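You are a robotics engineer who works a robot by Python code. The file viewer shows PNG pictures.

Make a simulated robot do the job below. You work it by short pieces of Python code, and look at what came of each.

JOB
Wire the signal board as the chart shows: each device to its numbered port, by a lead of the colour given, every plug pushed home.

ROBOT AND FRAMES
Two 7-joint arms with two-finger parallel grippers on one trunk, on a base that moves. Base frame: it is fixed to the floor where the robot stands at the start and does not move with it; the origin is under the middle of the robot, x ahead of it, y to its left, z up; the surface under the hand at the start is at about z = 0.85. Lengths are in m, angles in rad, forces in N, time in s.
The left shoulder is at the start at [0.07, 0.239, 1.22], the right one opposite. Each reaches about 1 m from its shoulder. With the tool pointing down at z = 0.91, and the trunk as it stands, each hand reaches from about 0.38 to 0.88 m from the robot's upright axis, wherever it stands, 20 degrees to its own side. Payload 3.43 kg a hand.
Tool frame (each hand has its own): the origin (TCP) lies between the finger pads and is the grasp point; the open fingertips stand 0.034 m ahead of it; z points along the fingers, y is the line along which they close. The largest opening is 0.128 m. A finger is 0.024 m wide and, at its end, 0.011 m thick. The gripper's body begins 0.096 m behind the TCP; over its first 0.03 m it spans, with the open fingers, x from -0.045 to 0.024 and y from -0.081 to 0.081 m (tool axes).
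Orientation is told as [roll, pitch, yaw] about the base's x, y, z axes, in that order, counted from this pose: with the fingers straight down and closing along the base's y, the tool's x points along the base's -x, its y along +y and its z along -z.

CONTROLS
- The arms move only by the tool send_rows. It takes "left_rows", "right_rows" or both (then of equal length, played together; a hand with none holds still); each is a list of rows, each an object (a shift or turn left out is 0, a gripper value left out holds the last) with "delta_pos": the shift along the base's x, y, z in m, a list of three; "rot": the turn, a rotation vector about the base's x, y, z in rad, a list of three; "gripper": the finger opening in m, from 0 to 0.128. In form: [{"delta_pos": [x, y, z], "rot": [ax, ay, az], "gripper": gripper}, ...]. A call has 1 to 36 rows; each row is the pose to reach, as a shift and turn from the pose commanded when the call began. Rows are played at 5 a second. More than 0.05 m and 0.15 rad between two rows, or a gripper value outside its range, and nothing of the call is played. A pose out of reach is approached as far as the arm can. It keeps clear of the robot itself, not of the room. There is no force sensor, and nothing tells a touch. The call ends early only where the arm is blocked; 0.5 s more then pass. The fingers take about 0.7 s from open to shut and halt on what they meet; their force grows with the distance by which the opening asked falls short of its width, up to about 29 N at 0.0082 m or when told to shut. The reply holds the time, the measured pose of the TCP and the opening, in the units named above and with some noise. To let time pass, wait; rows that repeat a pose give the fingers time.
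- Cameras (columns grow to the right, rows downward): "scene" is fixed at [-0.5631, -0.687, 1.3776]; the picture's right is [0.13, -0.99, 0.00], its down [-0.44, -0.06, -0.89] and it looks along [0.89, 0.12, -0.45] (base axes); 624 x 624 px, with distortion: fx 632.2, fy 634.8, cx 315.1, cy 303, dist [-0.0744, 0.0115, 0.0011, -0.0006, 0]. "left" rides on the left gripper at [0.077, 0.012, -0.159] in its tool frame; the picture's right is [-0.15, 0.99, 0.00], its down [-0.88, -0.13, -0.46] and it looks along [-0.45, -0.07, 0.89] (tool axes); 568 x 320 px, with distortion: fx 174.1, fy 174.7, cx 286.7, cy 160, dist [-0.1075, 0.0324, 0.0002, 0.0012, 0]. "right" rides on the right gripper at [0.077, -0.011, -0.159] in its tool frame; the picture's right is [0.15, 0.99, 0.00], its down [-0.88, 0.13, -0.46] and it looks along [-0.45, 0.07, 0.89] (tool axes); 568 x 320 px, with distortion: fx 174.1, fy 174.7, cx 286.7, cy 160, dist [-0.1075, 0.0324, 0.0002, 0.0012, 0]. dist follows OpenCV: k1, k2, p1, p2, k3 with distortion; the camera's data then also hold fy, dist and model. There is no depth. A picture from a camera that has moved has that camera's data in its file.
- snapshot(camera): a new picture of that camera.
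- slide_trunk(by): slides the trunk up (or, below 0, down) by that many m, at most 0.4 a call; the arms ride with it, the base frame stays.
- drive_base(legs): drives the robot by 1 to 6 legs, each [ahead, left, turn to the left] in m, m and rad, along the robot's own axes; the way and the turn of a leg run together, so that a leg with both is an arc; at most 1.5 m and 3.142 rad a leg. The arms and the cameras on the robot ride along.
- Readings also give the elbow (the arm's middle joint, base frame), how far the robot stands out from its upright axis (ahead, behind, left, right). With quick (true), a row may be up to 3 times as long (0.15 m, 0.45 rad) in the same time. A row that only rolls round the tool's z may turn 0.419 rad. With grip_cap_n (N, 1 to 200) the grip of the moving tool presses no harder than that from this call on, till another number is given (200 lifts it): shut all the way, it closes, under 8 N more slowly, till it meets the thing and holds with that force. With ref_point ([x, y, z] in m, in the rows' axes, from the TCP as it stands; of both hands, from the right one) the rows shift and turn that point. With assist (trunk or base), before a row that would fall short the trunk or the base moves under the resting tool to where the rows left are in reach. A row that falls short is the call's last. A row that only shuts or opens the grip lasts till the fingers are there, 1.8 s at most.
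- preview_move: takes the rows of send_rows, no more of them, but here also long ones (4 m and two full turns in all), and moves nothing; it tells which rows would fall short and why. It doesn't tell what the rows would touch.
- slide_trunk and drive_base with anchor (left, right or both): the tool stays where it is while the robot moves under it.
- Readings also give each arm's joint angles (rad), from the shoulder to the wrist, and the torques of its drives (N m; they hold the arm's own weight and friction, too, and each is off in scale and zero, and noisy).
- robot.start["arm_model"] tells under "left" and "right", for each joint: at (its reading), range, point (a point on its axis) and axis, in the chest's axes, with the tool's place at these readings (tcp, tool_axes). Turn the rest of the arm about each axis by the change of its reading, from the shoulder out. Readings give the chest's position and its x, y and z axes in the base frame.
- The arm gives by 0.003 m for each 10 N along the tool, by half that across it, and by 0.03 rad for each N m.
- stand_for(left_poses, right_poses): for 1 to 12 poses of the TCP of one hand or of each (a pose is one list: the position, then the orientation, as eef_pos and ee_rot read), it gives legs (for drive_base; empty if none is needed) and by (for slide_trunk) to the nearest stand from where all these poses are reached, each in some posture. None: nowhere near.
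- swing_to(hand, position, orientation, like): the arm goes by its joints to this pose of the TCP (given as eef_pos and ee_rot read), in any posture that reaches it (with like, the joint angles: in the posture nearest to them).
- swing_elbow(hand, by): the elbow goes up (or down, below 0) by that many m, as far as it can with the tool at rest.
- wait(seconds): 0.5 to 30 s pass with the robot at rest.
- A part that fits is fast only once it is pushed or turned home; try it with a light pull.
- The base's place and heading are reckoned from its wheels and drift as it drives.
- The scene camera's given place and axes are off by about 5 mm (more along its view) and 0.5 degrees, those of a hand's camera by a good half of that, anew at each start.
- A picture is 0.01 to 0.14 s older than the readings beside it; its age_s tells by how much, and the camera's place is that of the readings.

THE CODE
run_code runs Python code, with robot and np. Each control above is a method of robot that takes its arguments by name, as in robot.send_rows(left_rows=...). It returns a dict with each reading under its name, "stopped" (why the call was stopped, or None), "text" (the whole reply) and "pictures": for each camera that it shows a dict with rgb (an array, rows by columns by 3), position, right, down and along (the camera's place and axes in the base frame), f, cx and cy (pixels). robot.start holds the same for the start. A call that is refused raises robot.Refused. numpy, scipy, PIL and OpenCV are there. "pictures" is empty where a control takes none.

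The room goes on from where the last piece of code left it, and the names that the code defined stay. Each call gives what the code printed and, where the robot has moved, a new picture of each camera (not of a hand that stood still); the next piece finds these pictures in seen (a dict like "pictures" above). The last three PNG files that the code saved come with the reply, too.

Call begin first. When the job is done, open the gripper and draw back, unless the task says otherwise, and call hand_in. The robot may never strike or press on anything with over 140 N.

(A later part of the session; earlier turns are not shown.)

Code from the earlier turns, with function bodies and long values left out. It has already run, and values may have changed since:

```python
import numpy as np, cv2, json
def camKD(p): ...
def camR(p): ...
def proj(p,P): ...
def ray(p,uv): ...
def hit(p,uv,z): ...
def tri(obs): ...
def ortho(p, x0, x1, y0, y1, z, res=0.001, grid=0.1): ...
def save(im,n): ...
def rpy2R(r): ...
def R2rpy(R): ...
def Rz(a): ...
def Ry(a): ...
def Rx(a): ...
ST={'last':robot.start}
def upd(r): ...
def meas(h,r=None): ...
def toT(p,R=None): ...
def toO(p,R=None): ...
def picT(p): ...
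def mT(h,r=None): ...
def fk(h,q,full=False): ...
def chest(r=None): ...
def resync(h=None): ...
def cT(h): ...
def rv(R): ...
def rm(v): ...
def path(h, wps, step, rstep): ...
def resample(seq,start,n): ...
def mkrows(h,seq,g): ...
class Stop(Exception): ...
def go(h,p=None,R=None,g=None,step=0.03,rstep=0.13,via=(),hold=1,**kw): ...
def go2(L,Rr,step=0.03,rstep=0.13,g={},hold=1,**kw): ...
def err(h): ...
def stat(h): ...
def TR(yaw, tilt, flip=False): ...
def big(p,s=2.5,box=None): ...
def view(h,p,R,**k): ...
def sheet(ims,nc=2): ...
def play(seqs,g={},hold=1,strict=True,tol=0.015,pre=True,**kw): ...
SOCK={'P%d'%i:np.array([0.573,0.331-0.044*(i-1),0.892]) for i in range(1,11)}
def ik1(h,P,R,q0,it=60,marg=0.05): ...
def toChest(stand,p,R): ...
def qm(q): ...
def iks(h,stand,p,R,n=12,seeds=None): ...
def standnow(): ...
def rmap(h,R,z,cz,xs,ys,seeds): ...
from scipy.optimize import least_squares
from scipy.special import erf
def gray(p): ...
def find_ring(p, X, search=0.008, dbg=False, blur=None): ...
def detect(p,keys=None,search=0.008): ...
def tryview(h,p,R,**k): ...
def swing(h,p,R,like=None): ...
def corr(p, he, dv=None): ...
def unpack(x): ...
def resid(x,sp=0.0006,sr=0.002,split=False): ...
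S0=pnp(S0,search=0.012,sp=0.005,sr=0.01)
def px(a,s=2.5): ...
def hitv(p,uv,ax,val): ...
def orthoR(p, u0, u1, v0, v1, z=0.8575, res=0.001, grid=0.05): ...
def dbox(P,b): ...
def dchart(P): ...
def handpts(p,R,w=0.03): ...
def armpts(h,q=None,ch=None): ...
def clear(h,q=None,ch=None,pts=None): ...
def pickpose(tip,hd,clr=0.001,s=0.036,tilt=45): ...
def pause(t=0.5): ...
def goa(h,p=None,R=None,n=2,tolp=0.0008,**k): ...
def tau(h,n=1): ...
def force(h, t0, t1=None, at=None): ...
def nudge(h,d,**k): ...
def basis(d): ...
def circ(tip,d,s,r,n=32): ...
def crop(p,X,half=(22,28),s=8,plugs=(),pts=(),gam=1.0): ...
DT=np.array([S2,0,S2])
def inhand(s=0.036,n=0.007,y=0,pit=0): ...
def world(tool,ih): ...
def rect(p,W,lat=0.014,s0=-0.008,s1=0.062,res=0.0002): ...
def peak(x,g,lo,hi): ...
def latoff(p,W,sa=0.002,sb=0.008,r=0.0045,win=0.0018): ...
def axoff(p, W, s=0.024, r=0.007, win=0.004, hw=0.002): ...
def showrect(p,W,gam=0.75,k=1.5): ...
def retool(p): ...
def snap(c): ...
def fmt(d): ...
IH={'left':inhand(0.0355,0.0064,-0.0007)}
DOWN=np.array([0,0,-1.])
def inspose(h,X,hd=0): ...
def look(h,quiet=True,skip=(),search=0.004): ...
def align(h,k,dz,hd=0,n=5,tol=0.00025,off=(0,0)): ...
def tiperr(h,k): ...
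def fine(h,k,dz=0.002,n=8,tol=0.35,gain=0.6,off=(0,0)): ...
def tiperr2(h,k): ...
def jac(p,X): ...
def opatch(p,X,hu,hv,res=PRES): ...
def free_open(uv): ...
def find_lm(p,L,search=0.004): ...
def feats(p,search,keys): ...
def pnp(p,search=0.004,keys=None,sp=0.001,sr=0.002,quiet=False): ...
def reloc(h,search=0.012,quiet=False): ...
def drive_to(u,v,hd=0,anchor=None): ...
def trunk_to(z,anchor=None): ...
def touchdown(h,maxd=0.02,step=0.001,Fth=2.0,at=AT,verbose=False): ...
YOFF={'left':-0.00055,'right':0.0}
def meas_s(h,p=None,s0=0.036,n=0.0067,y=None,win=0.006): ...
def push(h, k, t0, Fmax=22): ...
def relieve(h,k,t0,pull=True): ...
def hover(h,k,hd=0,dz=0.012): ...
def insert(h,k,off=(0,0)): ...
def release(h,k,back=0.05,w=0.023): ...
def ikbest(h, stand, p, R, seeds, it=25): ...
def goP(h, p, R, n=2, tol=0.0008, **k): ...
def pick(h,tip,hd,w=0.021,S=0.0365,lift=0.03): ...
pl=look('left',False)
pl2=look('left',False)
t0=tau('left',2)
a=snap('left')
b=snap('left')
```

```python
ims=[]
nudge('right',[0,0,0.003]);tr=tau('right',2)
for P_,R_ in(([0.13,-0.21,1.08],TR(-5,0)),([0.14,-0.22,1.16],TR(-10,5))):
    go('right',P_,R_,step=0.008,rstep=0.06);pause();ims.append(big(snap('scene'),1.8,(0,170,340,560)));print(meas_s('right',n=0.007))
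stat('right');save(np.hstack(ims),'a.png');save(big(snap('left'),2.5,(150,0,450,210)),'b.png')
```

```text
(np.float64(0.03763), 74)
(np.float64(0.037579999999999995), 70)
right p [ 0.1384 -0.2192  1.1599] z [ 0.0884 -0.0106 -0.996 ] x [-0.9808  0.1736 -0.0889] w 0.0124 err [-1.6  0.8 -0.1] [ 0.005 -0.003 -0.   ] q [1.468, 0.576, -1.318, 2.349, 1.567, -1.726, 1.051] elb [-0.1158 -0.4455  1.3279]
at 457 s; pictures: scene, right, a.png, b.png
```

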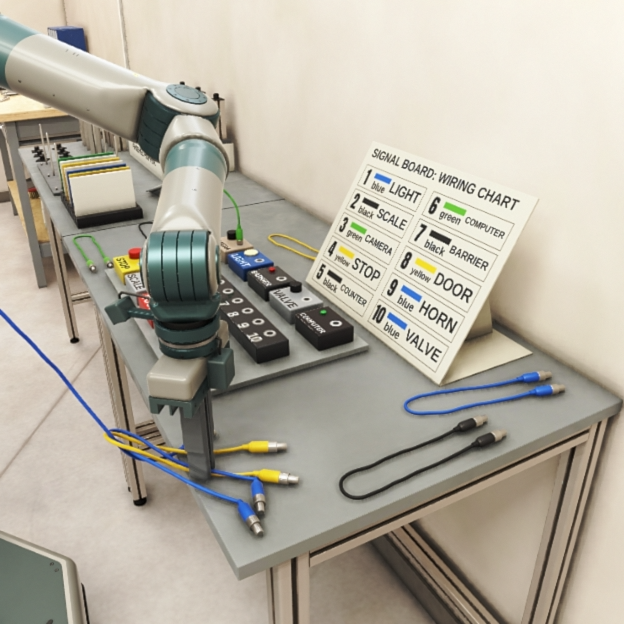

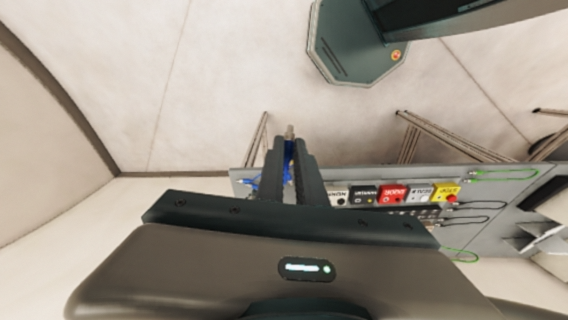

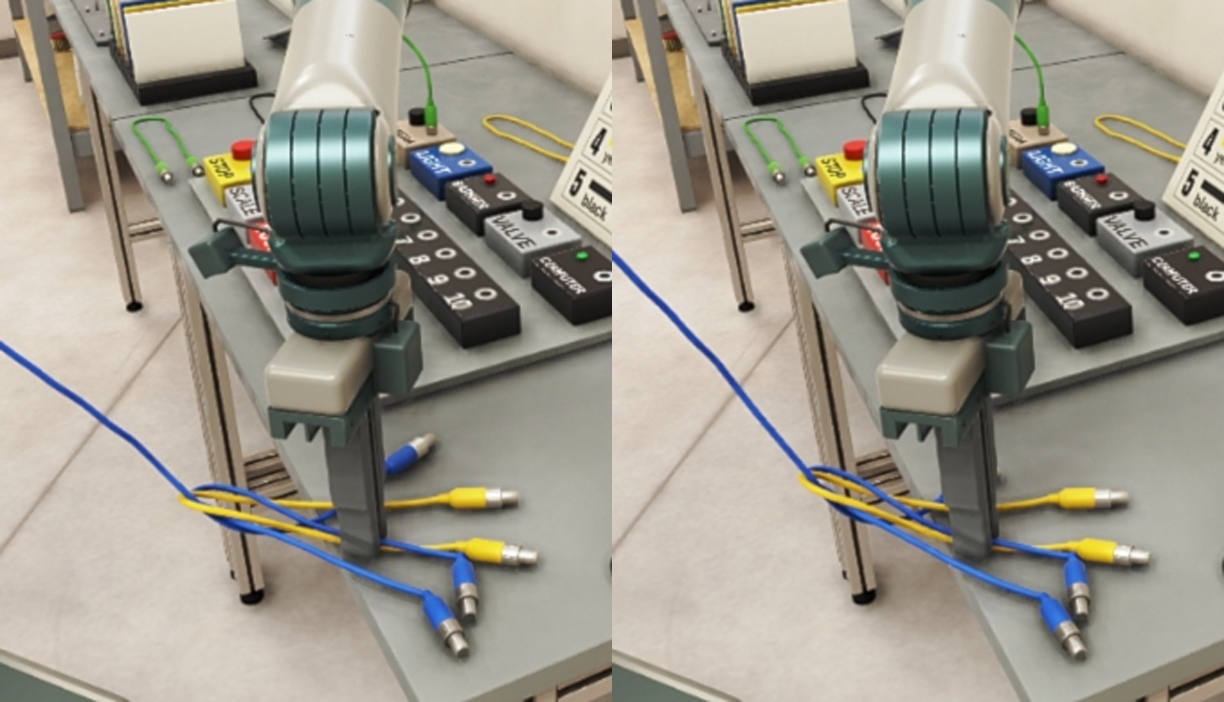

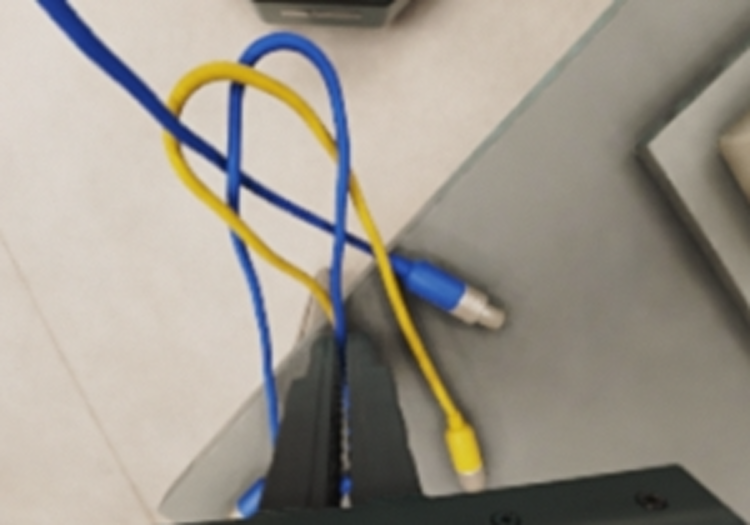

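```python
ims=[]
for P_,R_ in(([0.18,-0.28,1.24],TR(-15,10)),([0.21,-0.31,1.31],TR(-20,15))):
    go('right',P_,R_,step=0.006,rstep=0.06);pause();ims.append(big(snap('scene'),1.8,(0,170,340,560)));print(meas_s('right',n=0.007))
stat('right');save(np.hstack(ims),'a.png');save(big(snap('left'),2.5,(150,0,450,210)),'b.png')
```

```text
(np.float64(0.03752), 85)
(np.float64(0.037509999999999995), 69)
right p [ 0.2084 -0.31    1.3114] z [ 0.2399 -0.0926 -0.9664] x [-0.9094  0.327  -0.2571] w 0.0124 err [-1.6 -0.   1.4] [-0.005  0.004  0.002] q [1.726, 0.586, -1.239, 2.028, 1.658, -1.731, 0.925] elb [-0.1251 -0.4434  1.4289]
at 468 s; pictures: scene, right, a.png, b.png
```

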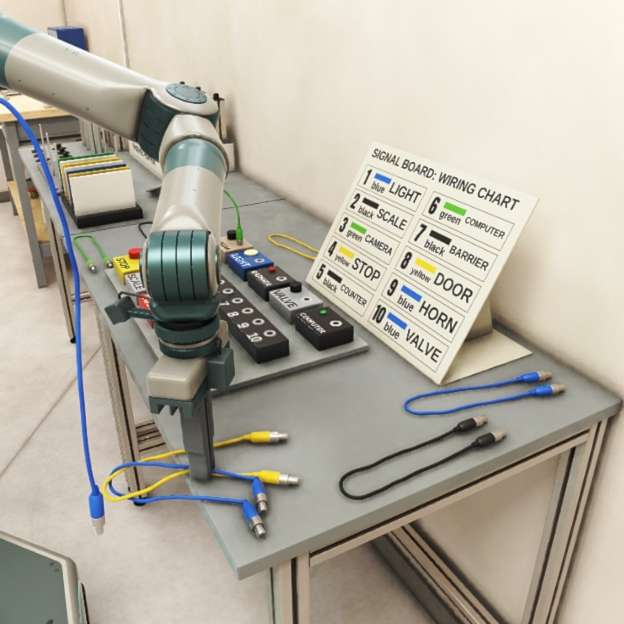

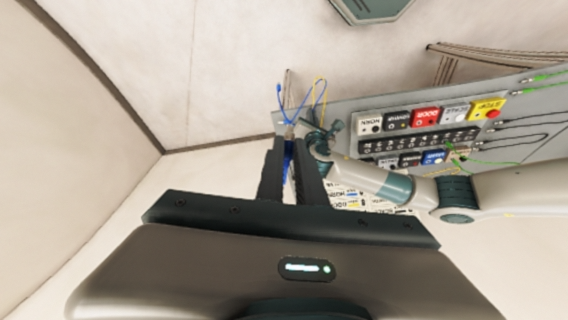

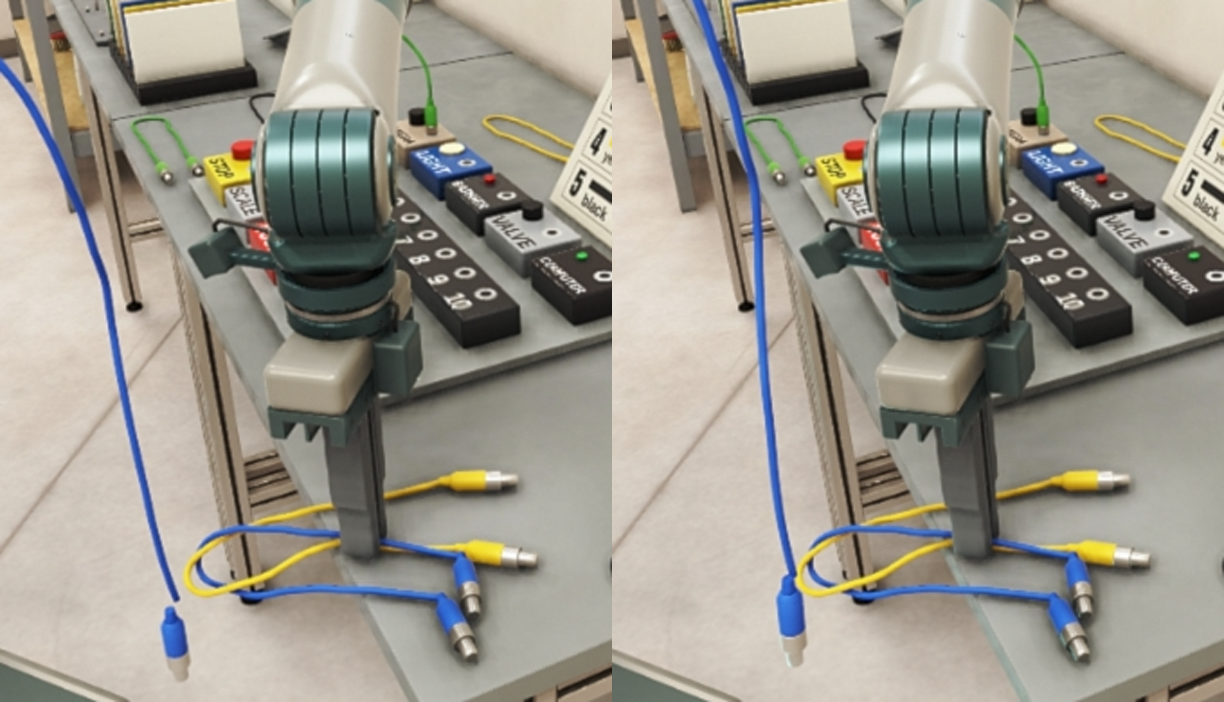

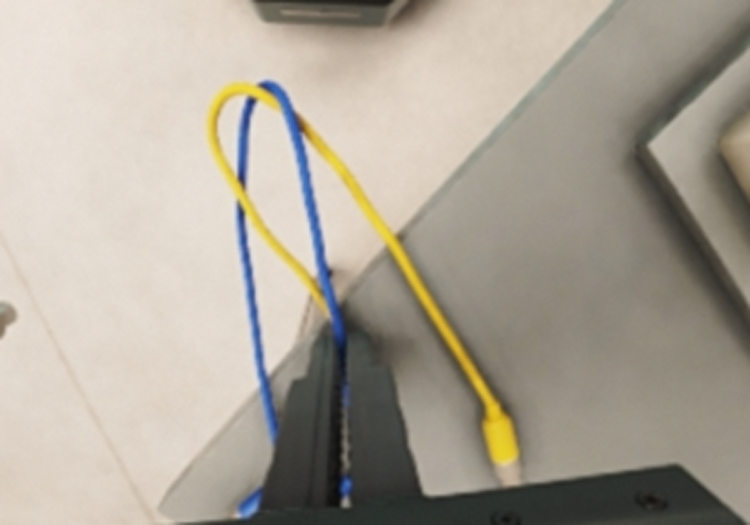

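```python
ims=[]
for P_,R_ in(([0.46,-0.265,0.93],TR(-25,0)),([0.56,-0.25,0.93],TR(-15,0))):
    go('left',P_,R_,step=0.008,rstep=0.06,via=[(cT('left')[0]*[1,1,0]+[0,0,0.92],cT('left')[1])]);pause();ims.append(big(snap('scene'),2,(70,350,420,560)))
stat('left');save(np.hstack(ims),'a.png')
```

```text
left p [ 0.5593 -0.2491  0.9287] z [-0.0007  0.0012 -1.    ] x [-0.9656  0.2602  0.001 ] w 0.0041 err [-0.7  0.9 -1.3] [ 0.001  0.001 -0.001] q [1.255, 0.447, -1.511, 1.155, -1.805, 1.384, -1.805] elb [0.5336 0.0854 1.2401]
at 481 s; pictures: scene, left, a.png
```

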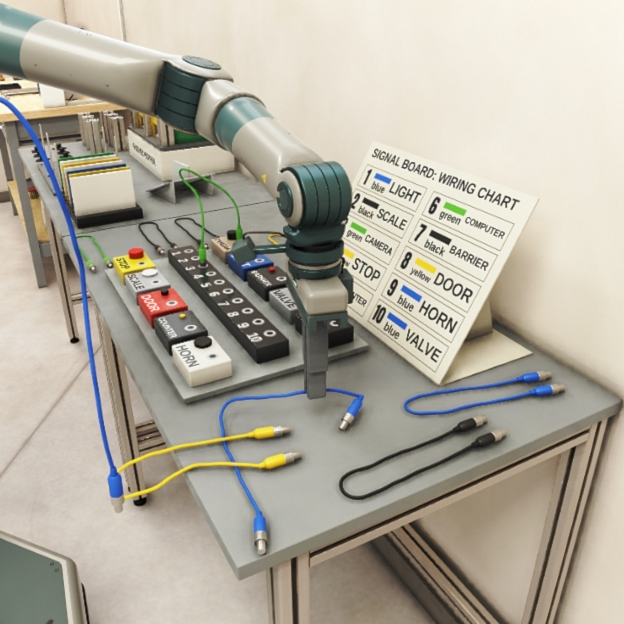

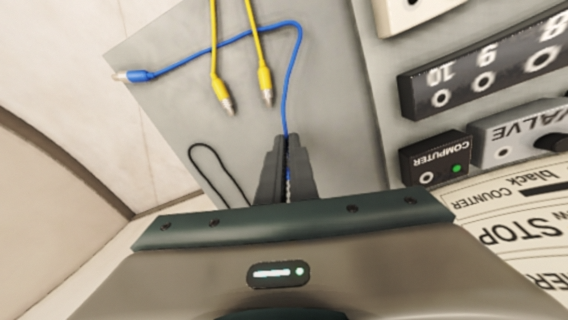

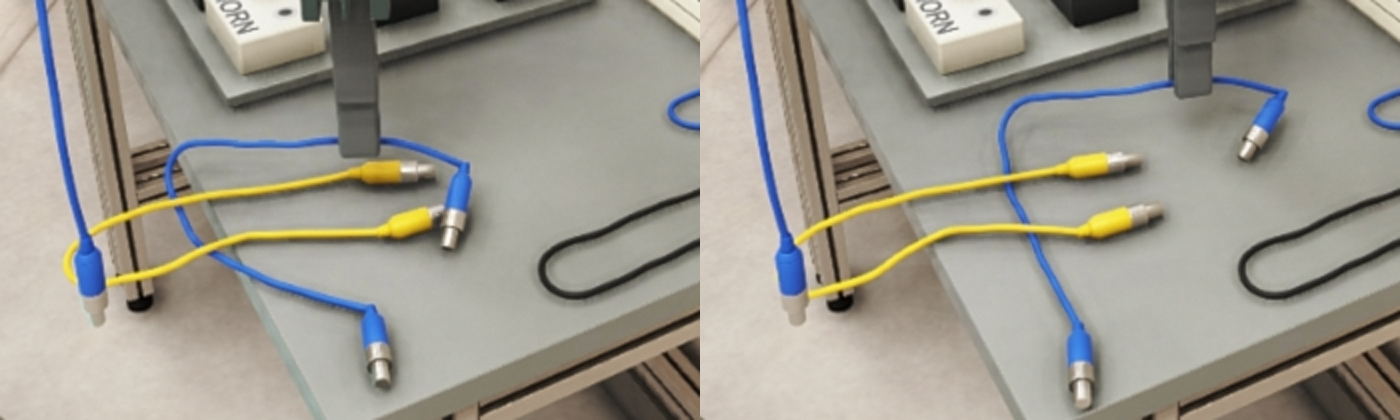

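```python
ims=[]
def shot(box=(70,330,440,570),s=1.6): pause();ims.append(big(snap('scene'),s,box))
go('left',[0.63,-0.245,0.955],TR(-15,0),step=0.008,rstep=0.06);print(clear('left'));shot()
go('left',[0.615,-0.24,0.935],step=0.005);shot()
go('left',[0.575,-0.225,0.90],step=0.005);shot()
stat('left');save(sheet(ims,2),'a.png')
```

```text
{}
left p [ 0.5734 -0.224   0.8981] z [-0.0007  0.0012 -1.    ] x [-0.965   0.2621  0.001 ] w 0.0041 err [-1.6  1.  -1.9] [ 0.001  0.001 -0.003] q [1.213, 0.49, -1.522, 1.162, -1.819, 1.335, -1.833] elb [0.5384 0.1051 1.2215]
at 491 s; pictures: scene, left, a.png
```

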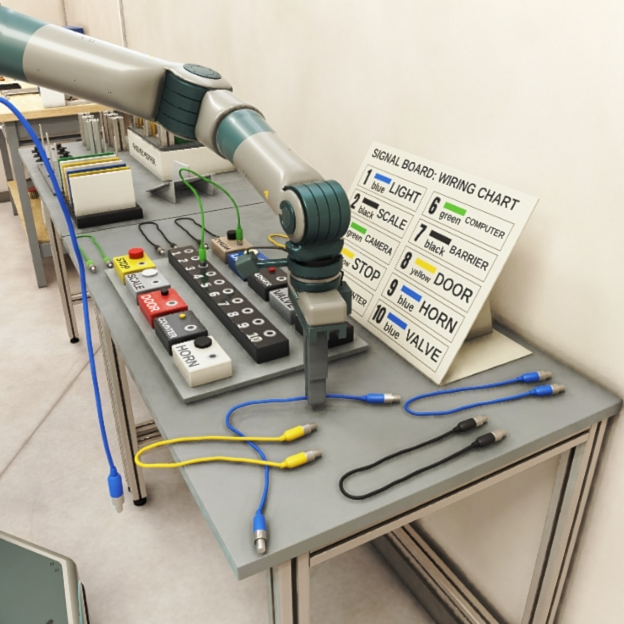

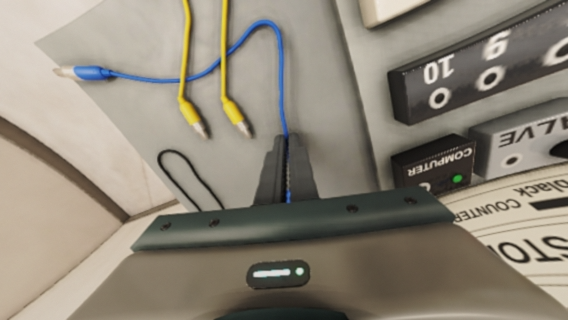

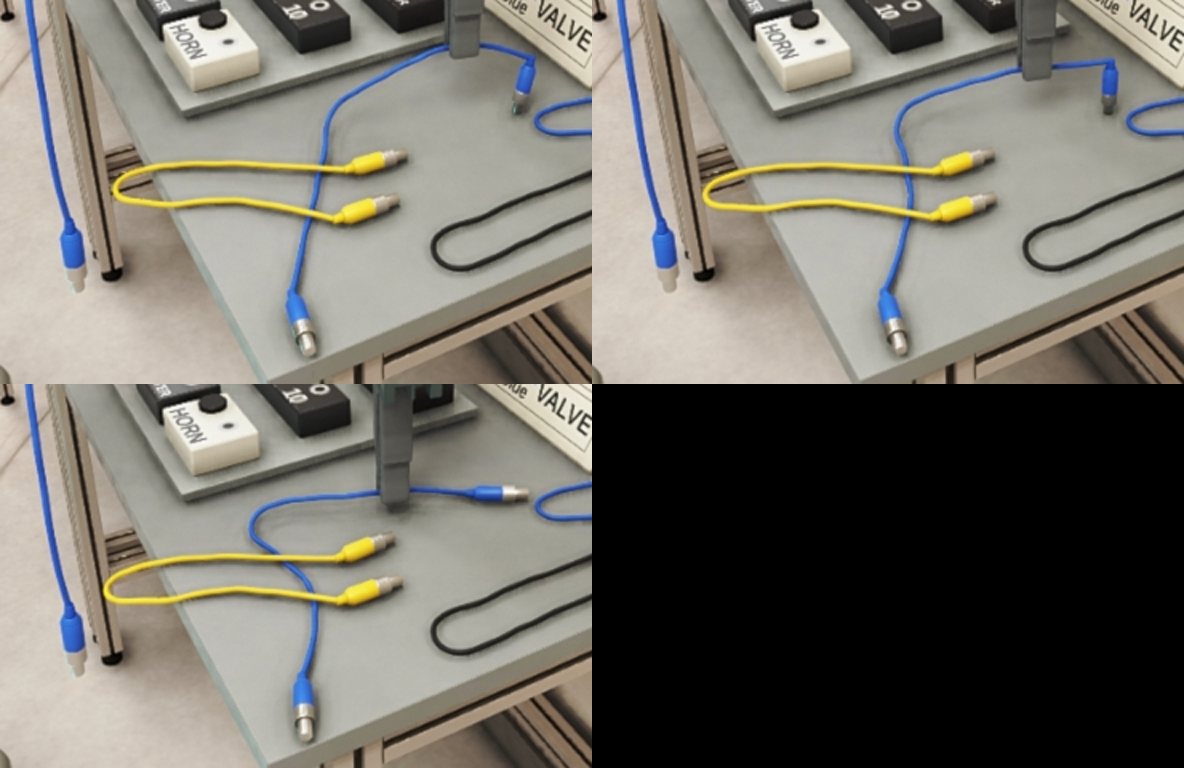

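```python
nudge('left',[0,0,-0.009],step=0.004);go('left',g=0.022,hold=3);nudge('left',[0,0,0.1],step=0.02)
go('left',[0.42,-0.1,1.08],TR(-50,10));pause();reloc('left')
# scene camera on the start picture (fixed in the room, so kept in the table frame)
S0=dict(S0);det={}
for k in SOCK:
    d=find_ring(S0,SOCK[k],0.012)
    if d and d['sc']>0.7 and d['rms']<0.2*d['con']: det[k]=d
Sx=np.array([SOCK[k] for k in det]);U=np.array([d['uv'] for d in det.values()])
f=lambda d: np.r_[((proj(corr(S0,np.zeros(6),d),Sx)-U)/0.1).ravel(),d/np.r_[[0.009]*3,[0.007]*3]]
o=least_squares(f,np.zeros(6),loss='soft_l1',x_scale=1e-3);print(len(det),o.x*1e3,np.round(o.fun[:-6].reshape(-1,2)*0.1,2).T)
SCAL=corr(S0,np.zeros(6),o.x)
def scene():
    q={k:v for k,v in SCAL.items() if k not in('rgb','gray','det')};q['rgb']=robot.snapshot(camera='scene')['pictures']['scene']['rgb'];return q
print(SCAL['position']);stat('right');stat('left');print(standnow())
```

```text
pnp left 30 med 0.50 dv [-4.3  1.2  0.8 -1.3  0.   0. ]
20 [ 2.7391  2.5679 -8.2488 -0.8138 -2.0259 -2.1041] [[-0.06 -0.01  0.03  0.02 -0.02  0.05 -0.01 -0.01 -0.02 -0.03 -0.02  0.06 -0.   -0.06  0.05  0.   -0.04  0.09  0.03 -0.02]
 [-0.04  0.04 -0.12  0.01 -0.    0.06 -0.02  0.    0.03 -0.05  0.1  -0.03 -0.01 -0.02  0.    0.02 -0.03  0.03 -0.01  0.02]]
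[ 0.224  -0.8614  1.3755]
right p [ 0.2083 -0.3094  1.3101] z [ 0.2399 -0.0925 -0.9664] x [-0.9096  0.3263 -0.2571] w 0.0124 err [-0.6  0.7  0.1] [-0.005  0.004  0.002] q [1.724, 0.586, -1.241, 2.026, 1.658, -1.731, 0.923] elb [-0.1265 -0.4458  1.4272]
left p [ 0.4183 -0.0988  1.0791] z [ 0.1108 -0.133  -0.9849] x [-0.6392  0.7493 -0.1731] w 0.022 err [-0.4  1.2 -0.9] [-0.001  0.002  0.007] q [1.407, 0.782, -1.51, 2.213, -1.873, 1.573, -1.705] elb [0.5913 0.2082 1.3114]
[ -0.0594   0.179  -50.2752   1.3608]
at 497 s; pictures: scene, left
```

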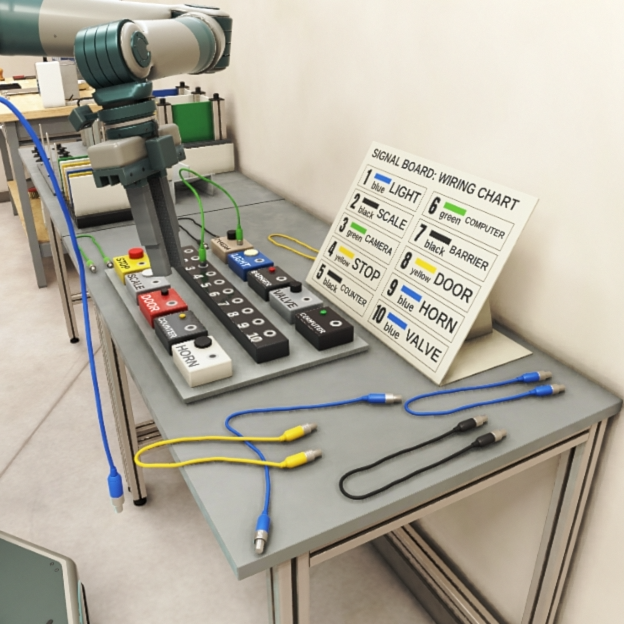

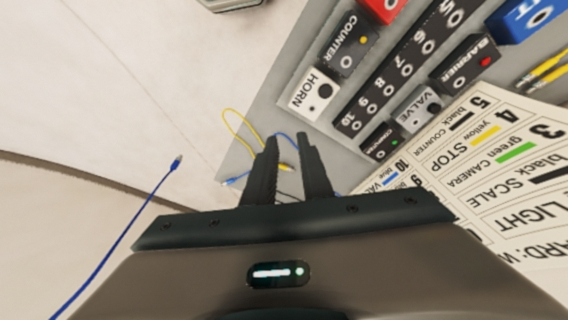

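```python
go('left',[0.38,0.0,1.15],TR(-50,0),g=0.05)
drive_to(-0.3,0.1,-25,anchor='right');drive_to(-0.42,-0.15,0,anchor='right');stat('right');stat('left')
go('left',[0.15,-0.1,1.05],TR(-5,30));pause();reloc('left',0.02)
s2=scene();pl=look('left',False)
save(np.hstack([big(s2,4,(60,440,180,540)),big(pl,2,(100,0,400,200))]),'a.png')
```

```text
stand [ -0.2975   0.0985 -25.0078   1.3578]  
stand [-0.4158 -0.1399  0.9472  1.3581]  
right p [ 0.2137 -0.2963  1.3099] z [ 0.2416 -0.088  -0.9664] x [-0.9106  0.3236 -0.2571] w 0.0124 err [0. 0. 0.] [0. 0. 0.] q [1.777, 0.565, -1.358, 1.784, 1.541, -1.848, 1.553] elb [ 0.0289 -0.578   1.4421]
left p [-0.0034  0.0884  1.1492] z [-0.0019 -0.004  -1.    ] x [-0.9998 -0.0205  0.002 ] w 0.0502 err [0. 0. 0.] [0. 0. 0.] q [1.543, 0.906, -1.431, 2.417, -1.497, 1.658, -1.621] elb [-0.0637  0.4194  1.3538]
pnp: only 0
reloc failed
pnp: only 0
at 524 s; pictures: scene, right, left, a.png
```

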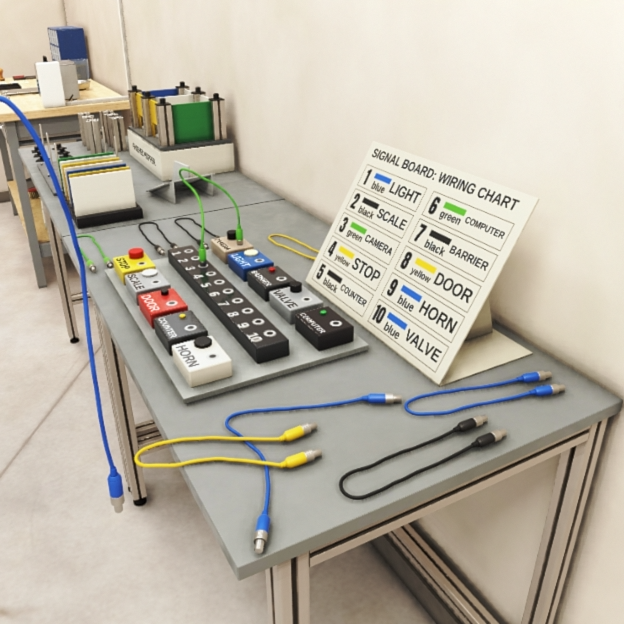

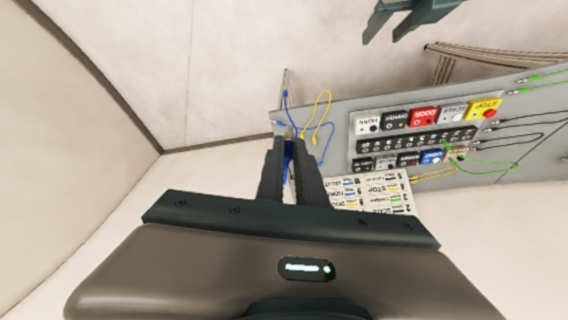

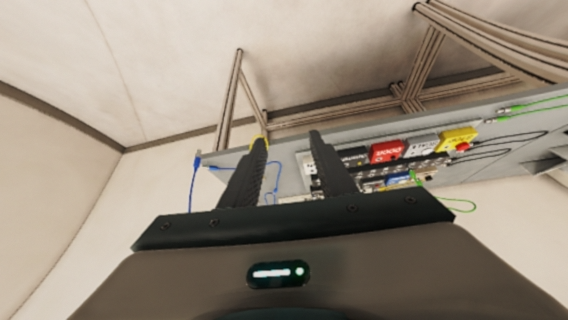

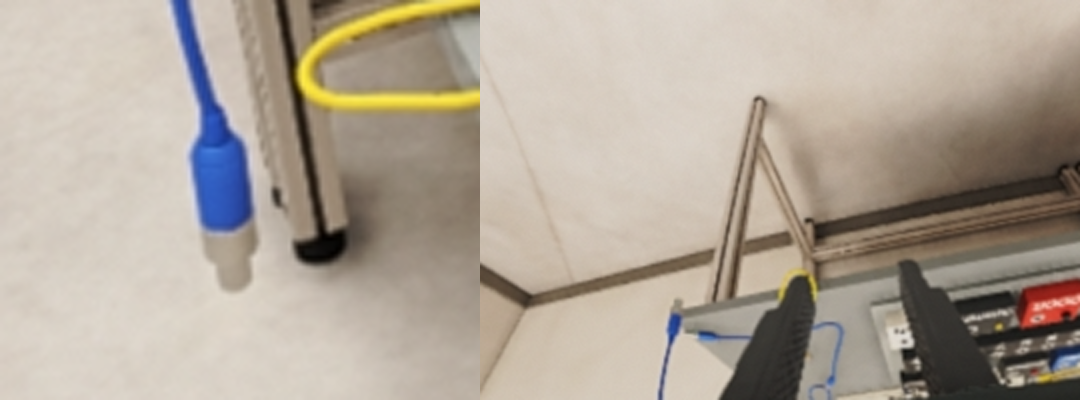

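```python
from scipy.spatial import ConvexHull
FPARTS=[(0.0,0.012,0.0044,0.0044),(0.012,0.024,0.007,0.007),(0.024,0.045,0.0068,0.0068),(0.045,0.052,0.0038,0.003)]
def sdpoly(pts,G):
    eq=ConvexHull(pts).equations;return (G@eq[:,:2].T+eq[:,2]).max(1)
def fingerbox(tool,w,sg,z0=-0.02,th=0.0115):
    C=np.array([[x,sg*y,z] for x in(-0.012,0.012) for y in(w/2,w/2+th) for z in(z0,0.034)]);return tool[0]+C@tool[1].T
def plugmasks(p,W,G,sig=0.8):
    tip,d=W;v=tip-0.025*d-p['position'];order=range(4) if v@d>0 else range(3,-1,-1)
    a=np.cross(v,d);a/=np.linalg.norm(a);c0=proj(p,tip-0.025*d);ax=proj(p,tip-0.02*d)-proj(p,tip-0.03*d);ax/=np.linalg.norm(ax)
    nv=np.array([-ax[1],ax[0]]);sc=abs((proj(p,tip-0.025*d+0.001*a)-c0)@nv)*1e3
    t=(G-c0)@nv/sc;rest=np.ones(len(G));M={};sds=[]
    for i in list(order)[::-1]:
        s0,s1,r0,r1=FPARTS[i];sd=sdpoly(proj(p,np.vstack([circ(tip,d,s0,r0,20),circ(tip,d,s1,r1,20)])),G);sds.append(sd)
        al=0.5-0.5*erf(sd/(sig*1.414));M[i]=al*rest;rest=rest*(1-al)
    return M,rest,t,np.min(sds,0),-(G-c0)@ax/sc+0.025
def fit_plug(views,W0,occ=None,band=2.6,prior=(0.01,0.15),shift=0.0,verbose=True,iters=2):
    W=(np.array(W0[0],float),np.array(W0[1],float));nV=len(views)
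    for it in range(iters):
        D=[]
        for vi,p in enumerate(views):
            e=proj(p,np.array([W[0]+0.012*W[1],W[0]-0.06*W[1]]));H,Wd=p['rgb'].shape[:2];m=int(0.012*p['f']/np.linalg.norm(W[0]-p['position'])*1.5)+4
            xs=np.arange(max(0,int(e[:,0].min())-m),min(Wd,int(e[:,0].max())+m));ys=np.arange(max(0,int(e[:,1].min())-m),min(H,int(e[:,1].max())+m))
            G=np.stack(np.meshgrid(xs,ys),-1).reshape(-1,2);M,rest,t,sd,s=plugmasks(p,W,G.astype(float))
            ok=(sd<band+(1.5 if it==0 else 0))&(s<0.049)
            if occ and occ[vi] is not None:
                for B in occ[vi]: ok&=sdpoly(proj(p,B),G.astype(float))>1.6
            G=G[ok];D.append((p,G.astype(float),p['rgb'][G[:,1],G[:,0]].astype(float)))
        a,b=basis(W[1]);c=W[0]-0.03*W[1]
        def pose(x):
            d=W[1]+x[3]*a+x[4]*b;d/=np.linalg.norm(d);return c+x[:3]+0.03*d,d
        def f(x):
            Wx=pose(x);R=[]
            for vi,(p,G,I) in enumerate(D):
                M,rest,t,sd,s=plugmasks(p,Wx,G);g=(G-G.mean(0))/20;B=[rest,rest*g[:,0],rest*g[:,1]]
                for i in range(4):
                    tt=np.clip(t/FPARTS[i][2],-1,1);B+=[M[i],M[i]*tt,M[i]*tt*tt]
                B.append(M[2]*(s-0.035)/0.01)
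                B=np.array(B).T;lam=np.r_[1e-4,0.02,0.02,np.tile([1e-4,0.3,0.3],4),0.3]
                w=np.linalg.solve(B.T@B+np.diag(lam),B.T@I);R.append((B@w-I).ravel()/10)
            return np.concatenate(R+[x[:3]/prior[0],x[3:]/prior[1]])
        o=least_squares(f,np.zeros(5),loss='soft_l1',x_scale=[1e-3]*3+[0.03]*2,diff_step=None,max_nfev=20,jac=lambda x:np.stack([(f(x+e_)-f(x-e_))/(2*e_.sum()) for e_ in np.diag([1e-4]*3+[3e-3]*2)],1))
        W=pose(o.x)
    if verbose: print('  fit tip',W[0],'d',W[1],'rms %.1f'%(o.fun.std()*10))
    return W
def blob(p,X,col,rad=40):
    # pixel centre of the plug body: the thickest part of the coloured region near X
    im=p['rgb'].astype(float);c=proj(p,X) if len(X)==3 else np.array(X);r,g,b=im[...,0],im[...,1],im[...,2]
    m={'blue':b-np.maximum(r,g)>25,'green':g-np.maximum(r,b)>20,'yellow':(np.minimum(r,g)-b>60),'black':im.max(2)<70}[col]
    Y,Xg=np.mgrid[:im.shape[0],:im.shape[1]];m=m&(np.hypot(Xg-c[0],Y-c[1])<rad)
    dt=cv2.distanceTransform(m.astype(np.uint8),cv2.DIST_L2,5);core=dt>=max(1.2,0.62*dt.max())
    n,lab=cv2.connectedComponents(core.astype(np.uint8));k=lab.flat[np.argmax(dt)];core=lab==k
    return np.array([Xg[core].mean(),Y[core].mean()])
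X,e=tri([(s2,blob(s2,(116,486),'blue',20)),(pl,blob(pl,(197,162),'blue',8))]);print(X,e)
Wh=(X+[0,0,-0.034],DOWN)
def airpose(W,hd,S=0.0365,n=0.008,h='left'):
    R=TR(hd,45);R=rm(np.cross(R@DT,W[1]))@R;ih=inhand(S,n,YOFF[h]);return W[0]-R@ih[0],R
p,R=airpose(Wh,-5);AV=[]
go('left',p+[-0.04,0.12,0.0],R,g=0.09,step=0.025);pause(1);AV.append(snap('left'));stat('left')
go('left',p+[-0.05,0.0,-0.01],R,step=0.02);pause(1);AV.append(snap('left'))
X,e=tri([(x,blob(x,X,'blue',25)) for x in AV]);print(X,e)
Wh=fit_plug(AV,(X+[0,0,-0.034],DOWN));s2=scene();print(fit_plug([s2],(hitv(s2,blob(s2,(116,486),'blue',20),1,Wh[0][1]-0.013)+[0,0,-.034],DOWN)))
save(np.hstack([crop(x,Wh[0]-0.025*Wh[1],half=(22,32),s=7,plugs=[Wh]) for x in AV+[s2]]),'a.png')
```

```text
[ 0.2816 -0.3327  0.9279] [[1.8, -2.7], [-0.9, -1.1]]
left p [ 0.2162 -0.2113  0.946 ] z [ 0.7058 -0.0582 -0.706 ] x [-0.7033  0.061  -0.7082] w 0.0901 err [-1.1 -1.3  0.1] [ 0.002 -0.002  0.003] q [1.196, 0.134, -1.806, 1.728, -2.796, 1.435, -1.415] elb [0.0464 0.133  1.1971]
[ 0.9387 -0.3705  0.7375] [[-3.9, 5.6], [3.9, -5.7]]
  fit tip [ 0.9137 -0.3728  0.7078] d [-0.2885 -0.0553 -0.9559] rms 11.6
  fit tip [ 0.2784 -0.3268  0.8844] d [-0.0549 -0.0543 -0.997 ] rms 12.9
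(array([ 0.2784, -0.3268,  0.8844]), array([-0.0549, -0.0543, -0.997 ]))
at 530 s; pictures: scene, left, a.png
```

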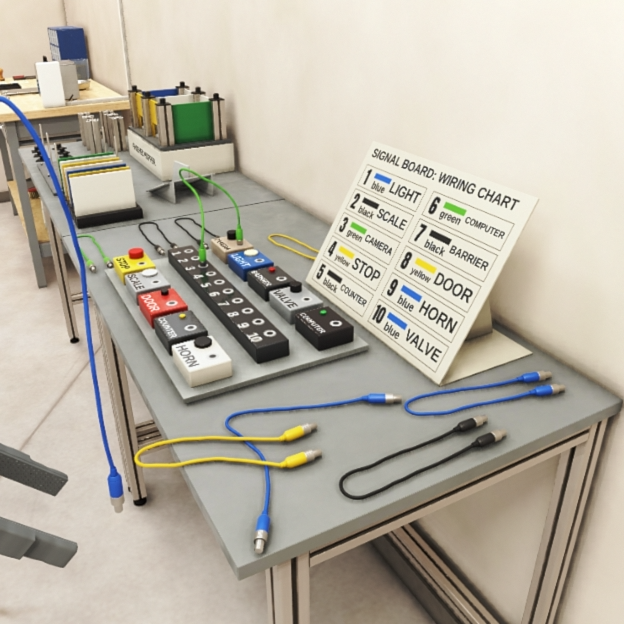

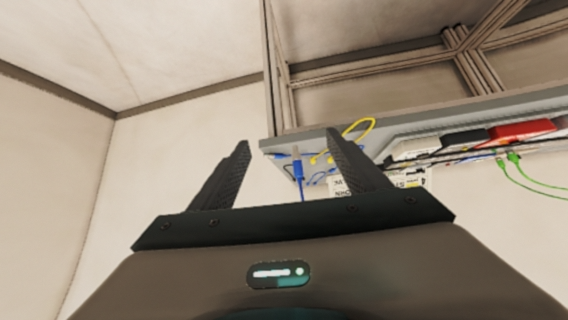

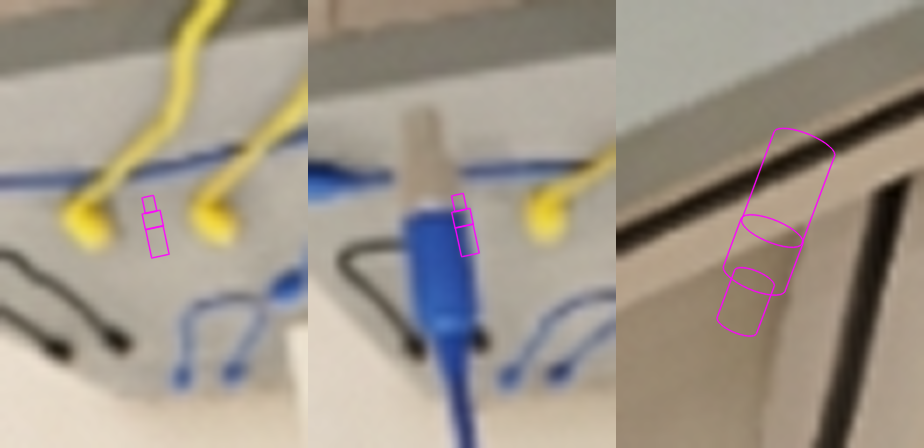

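```python
X=np.array([0.2816,-0.3327,0.92]);A2=AV[1]
p0_=cT('left')[0]
go('left',p0_+[0.01,0.115,0.0],g=0.028,step=0.025);pause(1);A1=snap('left')
go('left',p0_,step=0.02);pause(1);A2=snap('left');AV=[A1,A2]
X,e=tri([(x,blob(x,X,'blue',16)) for x in AV]);print(X,e)
Wh=fit_plug(AV,(X+[0,0,-0.034],DOWN));s2=scene()
Ws=fit_plug([s2],(hitv(s2,blob(s2,(116,486),'blue',20),1,Wh[0][1]-0.013)+[0,0,-.034],DOWN))
save(np.hstack([crop(x,Wh[0]-0.025*Wh[1],half=(22,32),s=7,plugs=[Wh]) for x in AV]+[crop(s2,Ws[0]-0.025*Ws[1],half=(22,32),s=7,plugs=[Ws])]),'a.png')
```

```text
[ 0.2808 -0.33    0.9307] [[0.0, 0.0], [-0.0, -0.0]]
  fit tip [ 0.2734 -0.3261  0.8981] d [-0.0612  0.0205 -0.9979] rms 17.5
  fit tip [ 0.2784 -0.3268  0.8844] d [-0.0544 -0.0541 -0.9971] rms 12.9
at 536 s; pictures: scene, left, a.png
```

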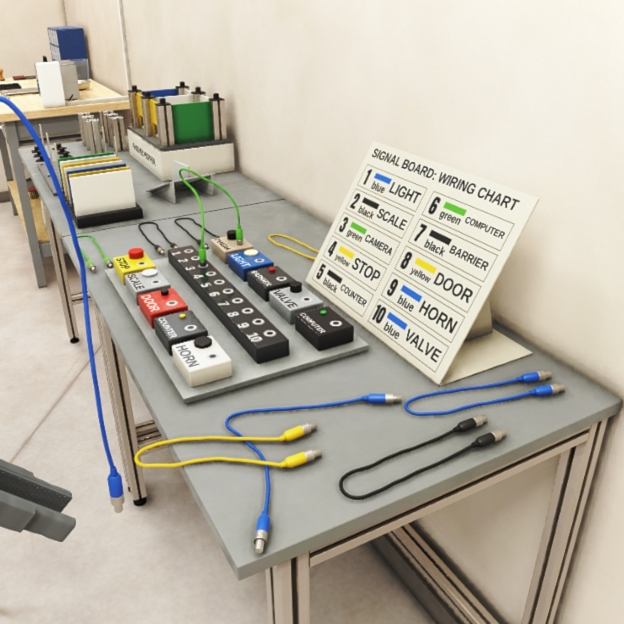

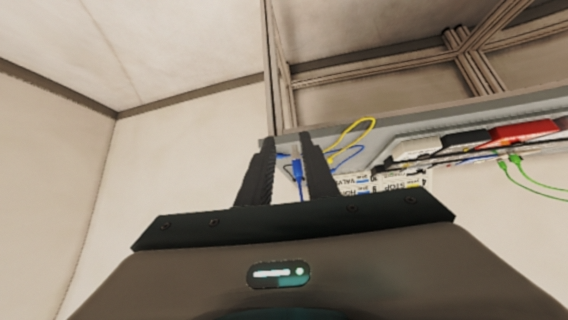

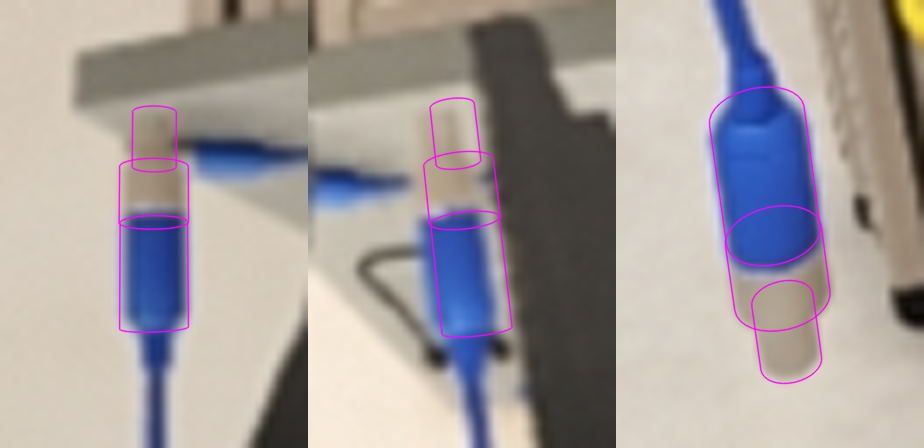

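```python
def chan(rgb,col):
    im=rgb.astype(float);r,g,b=im[...,0],im[...,1],im[...,2]
    return {'blue':b-r,'green':g-(r+b)/2,'yellow':(r+g)/2-b,'black':im.mean(-1)}[col]
def fingers(tool,w):
    out=[]
    for sg in(-1,1):
        out.append(fingerbox(tool,w,sg,-0.0,0.012))
        C=np.array([[x,sg*y,z] for x in(-0.013,0.013) for y in(w/2,w/2+0.019) for z in(-0.09,0.004)]);out.append(tool[0]+C@tool[1].T)
    return out
def fit_plug(views,W0,col,occ=None,band=2.4,prior=(0.01,0.05),dref=None,verbose=True,iters=2,full=False):
    W=(np.array(W0[0],float),np.array(W0[1],float));dref=W[1] if dref is None else dref
    for it in range(iters):
        D=[]
        for vi,p in enumerate(views):
            e=proj(p,np.array([W[0]+0.012*W[1],W[0]-0.06*W[1]]));H,Wd=p['rgb'].shape[:2];m=int(0.012*p['f']/np.linalg.norm(W[0]-p['position'])*1.5)+4
            xs=np.arange(max(0,int(e[:,0].min())-m),min(Wd,int(e[:,0].max())+m));ys=np.arange(max(0,int(e[:,1].min())-m),min(H,int(e[:,1].max())+m))
            G=np.stack(np.meshgrid(xs,ys),-1).reshape(-1,2);M,rest,t,sd,s=plugmasks(p,W,G.astype(float))
            ok=(sd<band+(1.0 if it==0 else 0))&(s<0.050)
            if not full: ok&=s>0.015
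            if occ and occ[vi] is not None:
                for B in occ[vi]: ok&=sdpoly(proj(p,B),G.astype(float))>1.4
            G=G[ok];I=p['rgb'][G[:,1],G[:,0]];D.append((p,G.astype(float),I.astype(float) if full else chan(I,col)[:,None]))
        a,b=basis(W[1]);c=W[0]-0.03*W[1]
        def pose(x):
            d=W[1]+x[3]*a+x[4]*b;d/=np.linalg.norm(d);return c+x[:3]+0.03*d,d
        def f(x):
            Wx=pose(x);R=[]
            for vi,(p,G,I) in enumerate(D):
                M,rest,t,sd,s=plugmasks(p,Wx,G);g=(G-G.mean(0))/20;B=[rest,rest*g[:,0],rest*g[:,1]]
                for i in range(4):
                    tt=np.clip(t/FPARTS[i][2],-1,1);B+=[M[i],M[i]*tt,M[i]*tt*tt]
                B.append(M[2]*(s-0.035)/0.01)
                B=np.array(B).T;lam=np.r_[1e-4,0.05,0.05,np.tile([1e-4,3,3],4),1]
                w=np.linalg.solve(B.T@B+np.diag(lam),B.T@I);R.append((B@w-I).ravel()/8)
            return np.concatenate(R+[x[:3]/prior[0],(Wx[1]-dref)/prior[1]*3])
        o=least_squares(f,np.zeros(5),loss='soft_l1',x_scale=[1e-3]*3+[0.03]*2,max_nfev=20,jac=lambda x:np.stack([(f(x+e_)-f(x-e_))/(2*e_.sum()) for e_ in np.diag([1e-4]*3+[3e-3]*2)],1))
        W=pose(o.x)
    if verbose: print('  fit tip',W[0],'d',W[1],'rms %.1f'%(o.fun.std()*8))
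    return W
Wh=fit_plug(AV,(X+[0,0,-0.034],DOWN),'blue',[fingers(x['tool'],x['w']) for x in AV])
Ws=fit_plug([s2],Ws,'blue',dref=DOWN)
save(np.hstack([crop(x,Wh[0]-0.025*Wh[1],half=(22,32),s=7,plugs=[Wh]) for x in AV]+[crop(s2,Ws[0]-0.025*Ws[1],half=(22,32),s=7,plugs=[Ws])]),'a.png')
```

```text
fit tip [ 0.2814 -0.331   0.8959] d [-0.0037 -0.0192 -0.9998] rms 7.6
  fit tip [ 0.2765 -0.3423  0.891 ] d [-0.0886 -0.3017 -0.9493] rms 10.1
at 536 s; pictures: a.png
```

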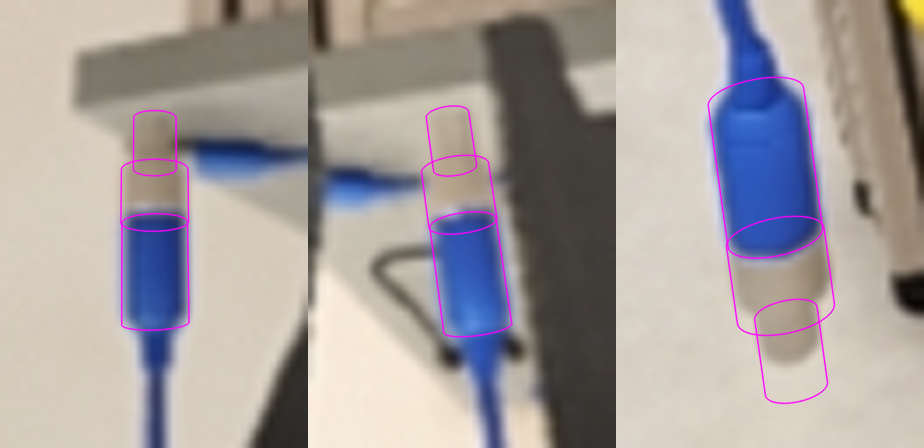

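```python
cb=Wh[0]-0.034*Wh[1];d=np.array([-0.05,-0.012,-1]);d/=np.linalg.norm(d);Wg=(cb+0.034*d,d)
p,R=airpose(Wg,-5,n=0.008)
goa('left',p-[0.025,-0.002,0],R,g=0.03,step=0.012);goa('left',p,R,step=0.008);pause(1)
a=snap('left');sa=scene();print(meas_s('left',a,n=0.008),fmt(latoff(a,world(a['tool'],inhand(0.0365,0.008,YOFF['left'])),0.028,0.04,0.0063,0.004)))
go('left',g=0.018,hold=2);go('left',g=0.0,hold=3);pause();b=snap('left');sb=scene();print(ST['last']['left_width'],meas_s('left',b,n=0.008))
save(np.hstack([crop(x,cb,half=(26,32),s=6) for x in(a,b)]+[big(x,4,(66,440,156,536)) for x in(sa,sb)]),'a.png')
```

```text
(np.float64(0.03365), 60) (c 0.86 w 13.2 g (63, 82))
0.0121 (np.float64(0.03444), 47)
at 545 s; pictures: scene, left, a.png
```

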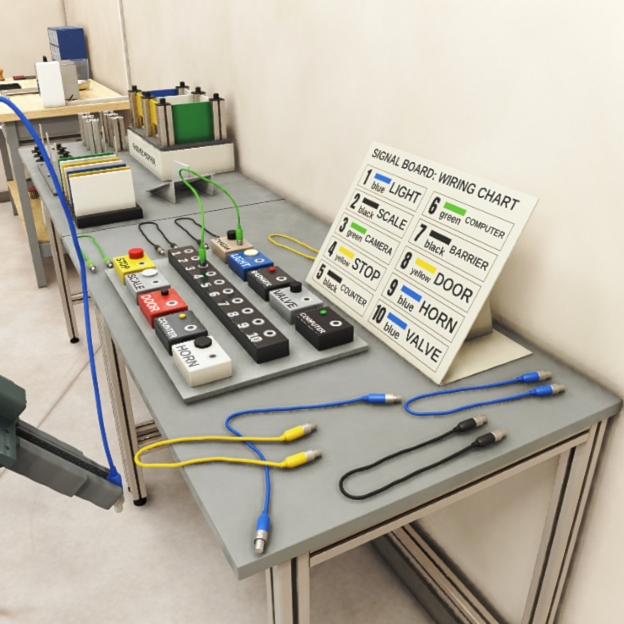

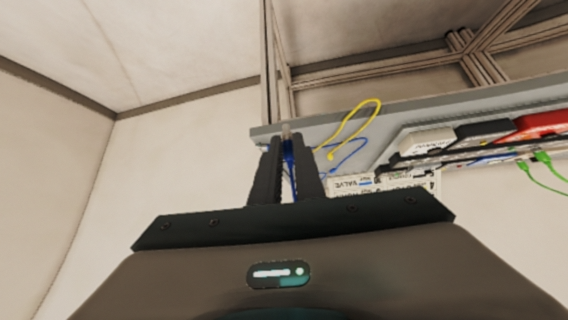

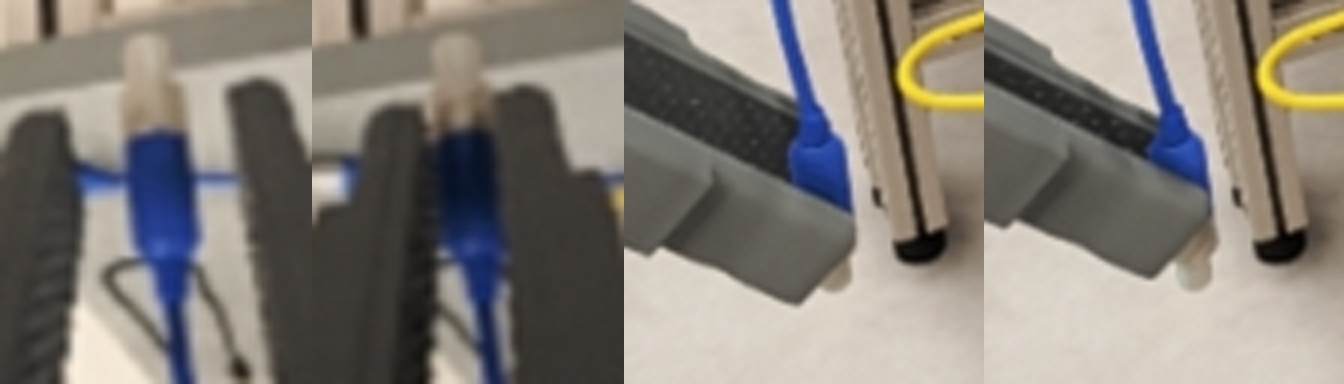

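```python
IH['left']=inhand(0.0344,0.008,YOFF['left'])
def gap():
    a,ra=armpts('left');b,rb=armpts('right');return float(np.min(np.linalg.norm(a[:,None]-b[None],axis=-1)-ra[:,None]-rb[None]))
go('left',[0.25,-0.22,1.02],TR(-5,45),step=0.02)
go2([(np.array([0.25,-0.06,1.12]),TR(0,45))],[(np.array([0.30,-0.26,1.27]),TR(40,30))],step=0.02,rstep=0.09);print(gap())
go('right',[0.33,-0.22,1.14],TR(70,45),step=0.02,rstep=0.09);pause();stat('left');stat('right');print(gap())
trunk_to(1.27,anchor='both')
save(big(snap('scene'),1.5,(0,0,420,460)),'a.png')
```

```text
0.13179152831156338
left p [ 0.2499 -0.058   1.1215] z [ 0.7011 -0.0064 -0.713 ] x [-0.713   0.0025 -0.7011] w 0.0121 err [-0.1  2.   1.5] [-0.003  0.008 -0.006] q [1.576, 0.478, -1.77, 2.047, -2.449, 1.433, -1.454] elb [0.0449 0.2733 1.3536]
right p [ 0.3318 -0.2234  1.1394] z [ 0.241  0.666 -0.706] x [-0.2403 -0.6638 -0.7082] w 0.0124 err [ 1.8 -3.4 -0.6] [ 0.002 -0.001  0.002] q [1.286, 0.62, -1.222, 1.475, 1.662, -1.005, -0.49] elb [ 0.0165 -0.6005  1.2656]
0.08468715928286427
at 555 s; pictures: scene, right, left, a.png
```

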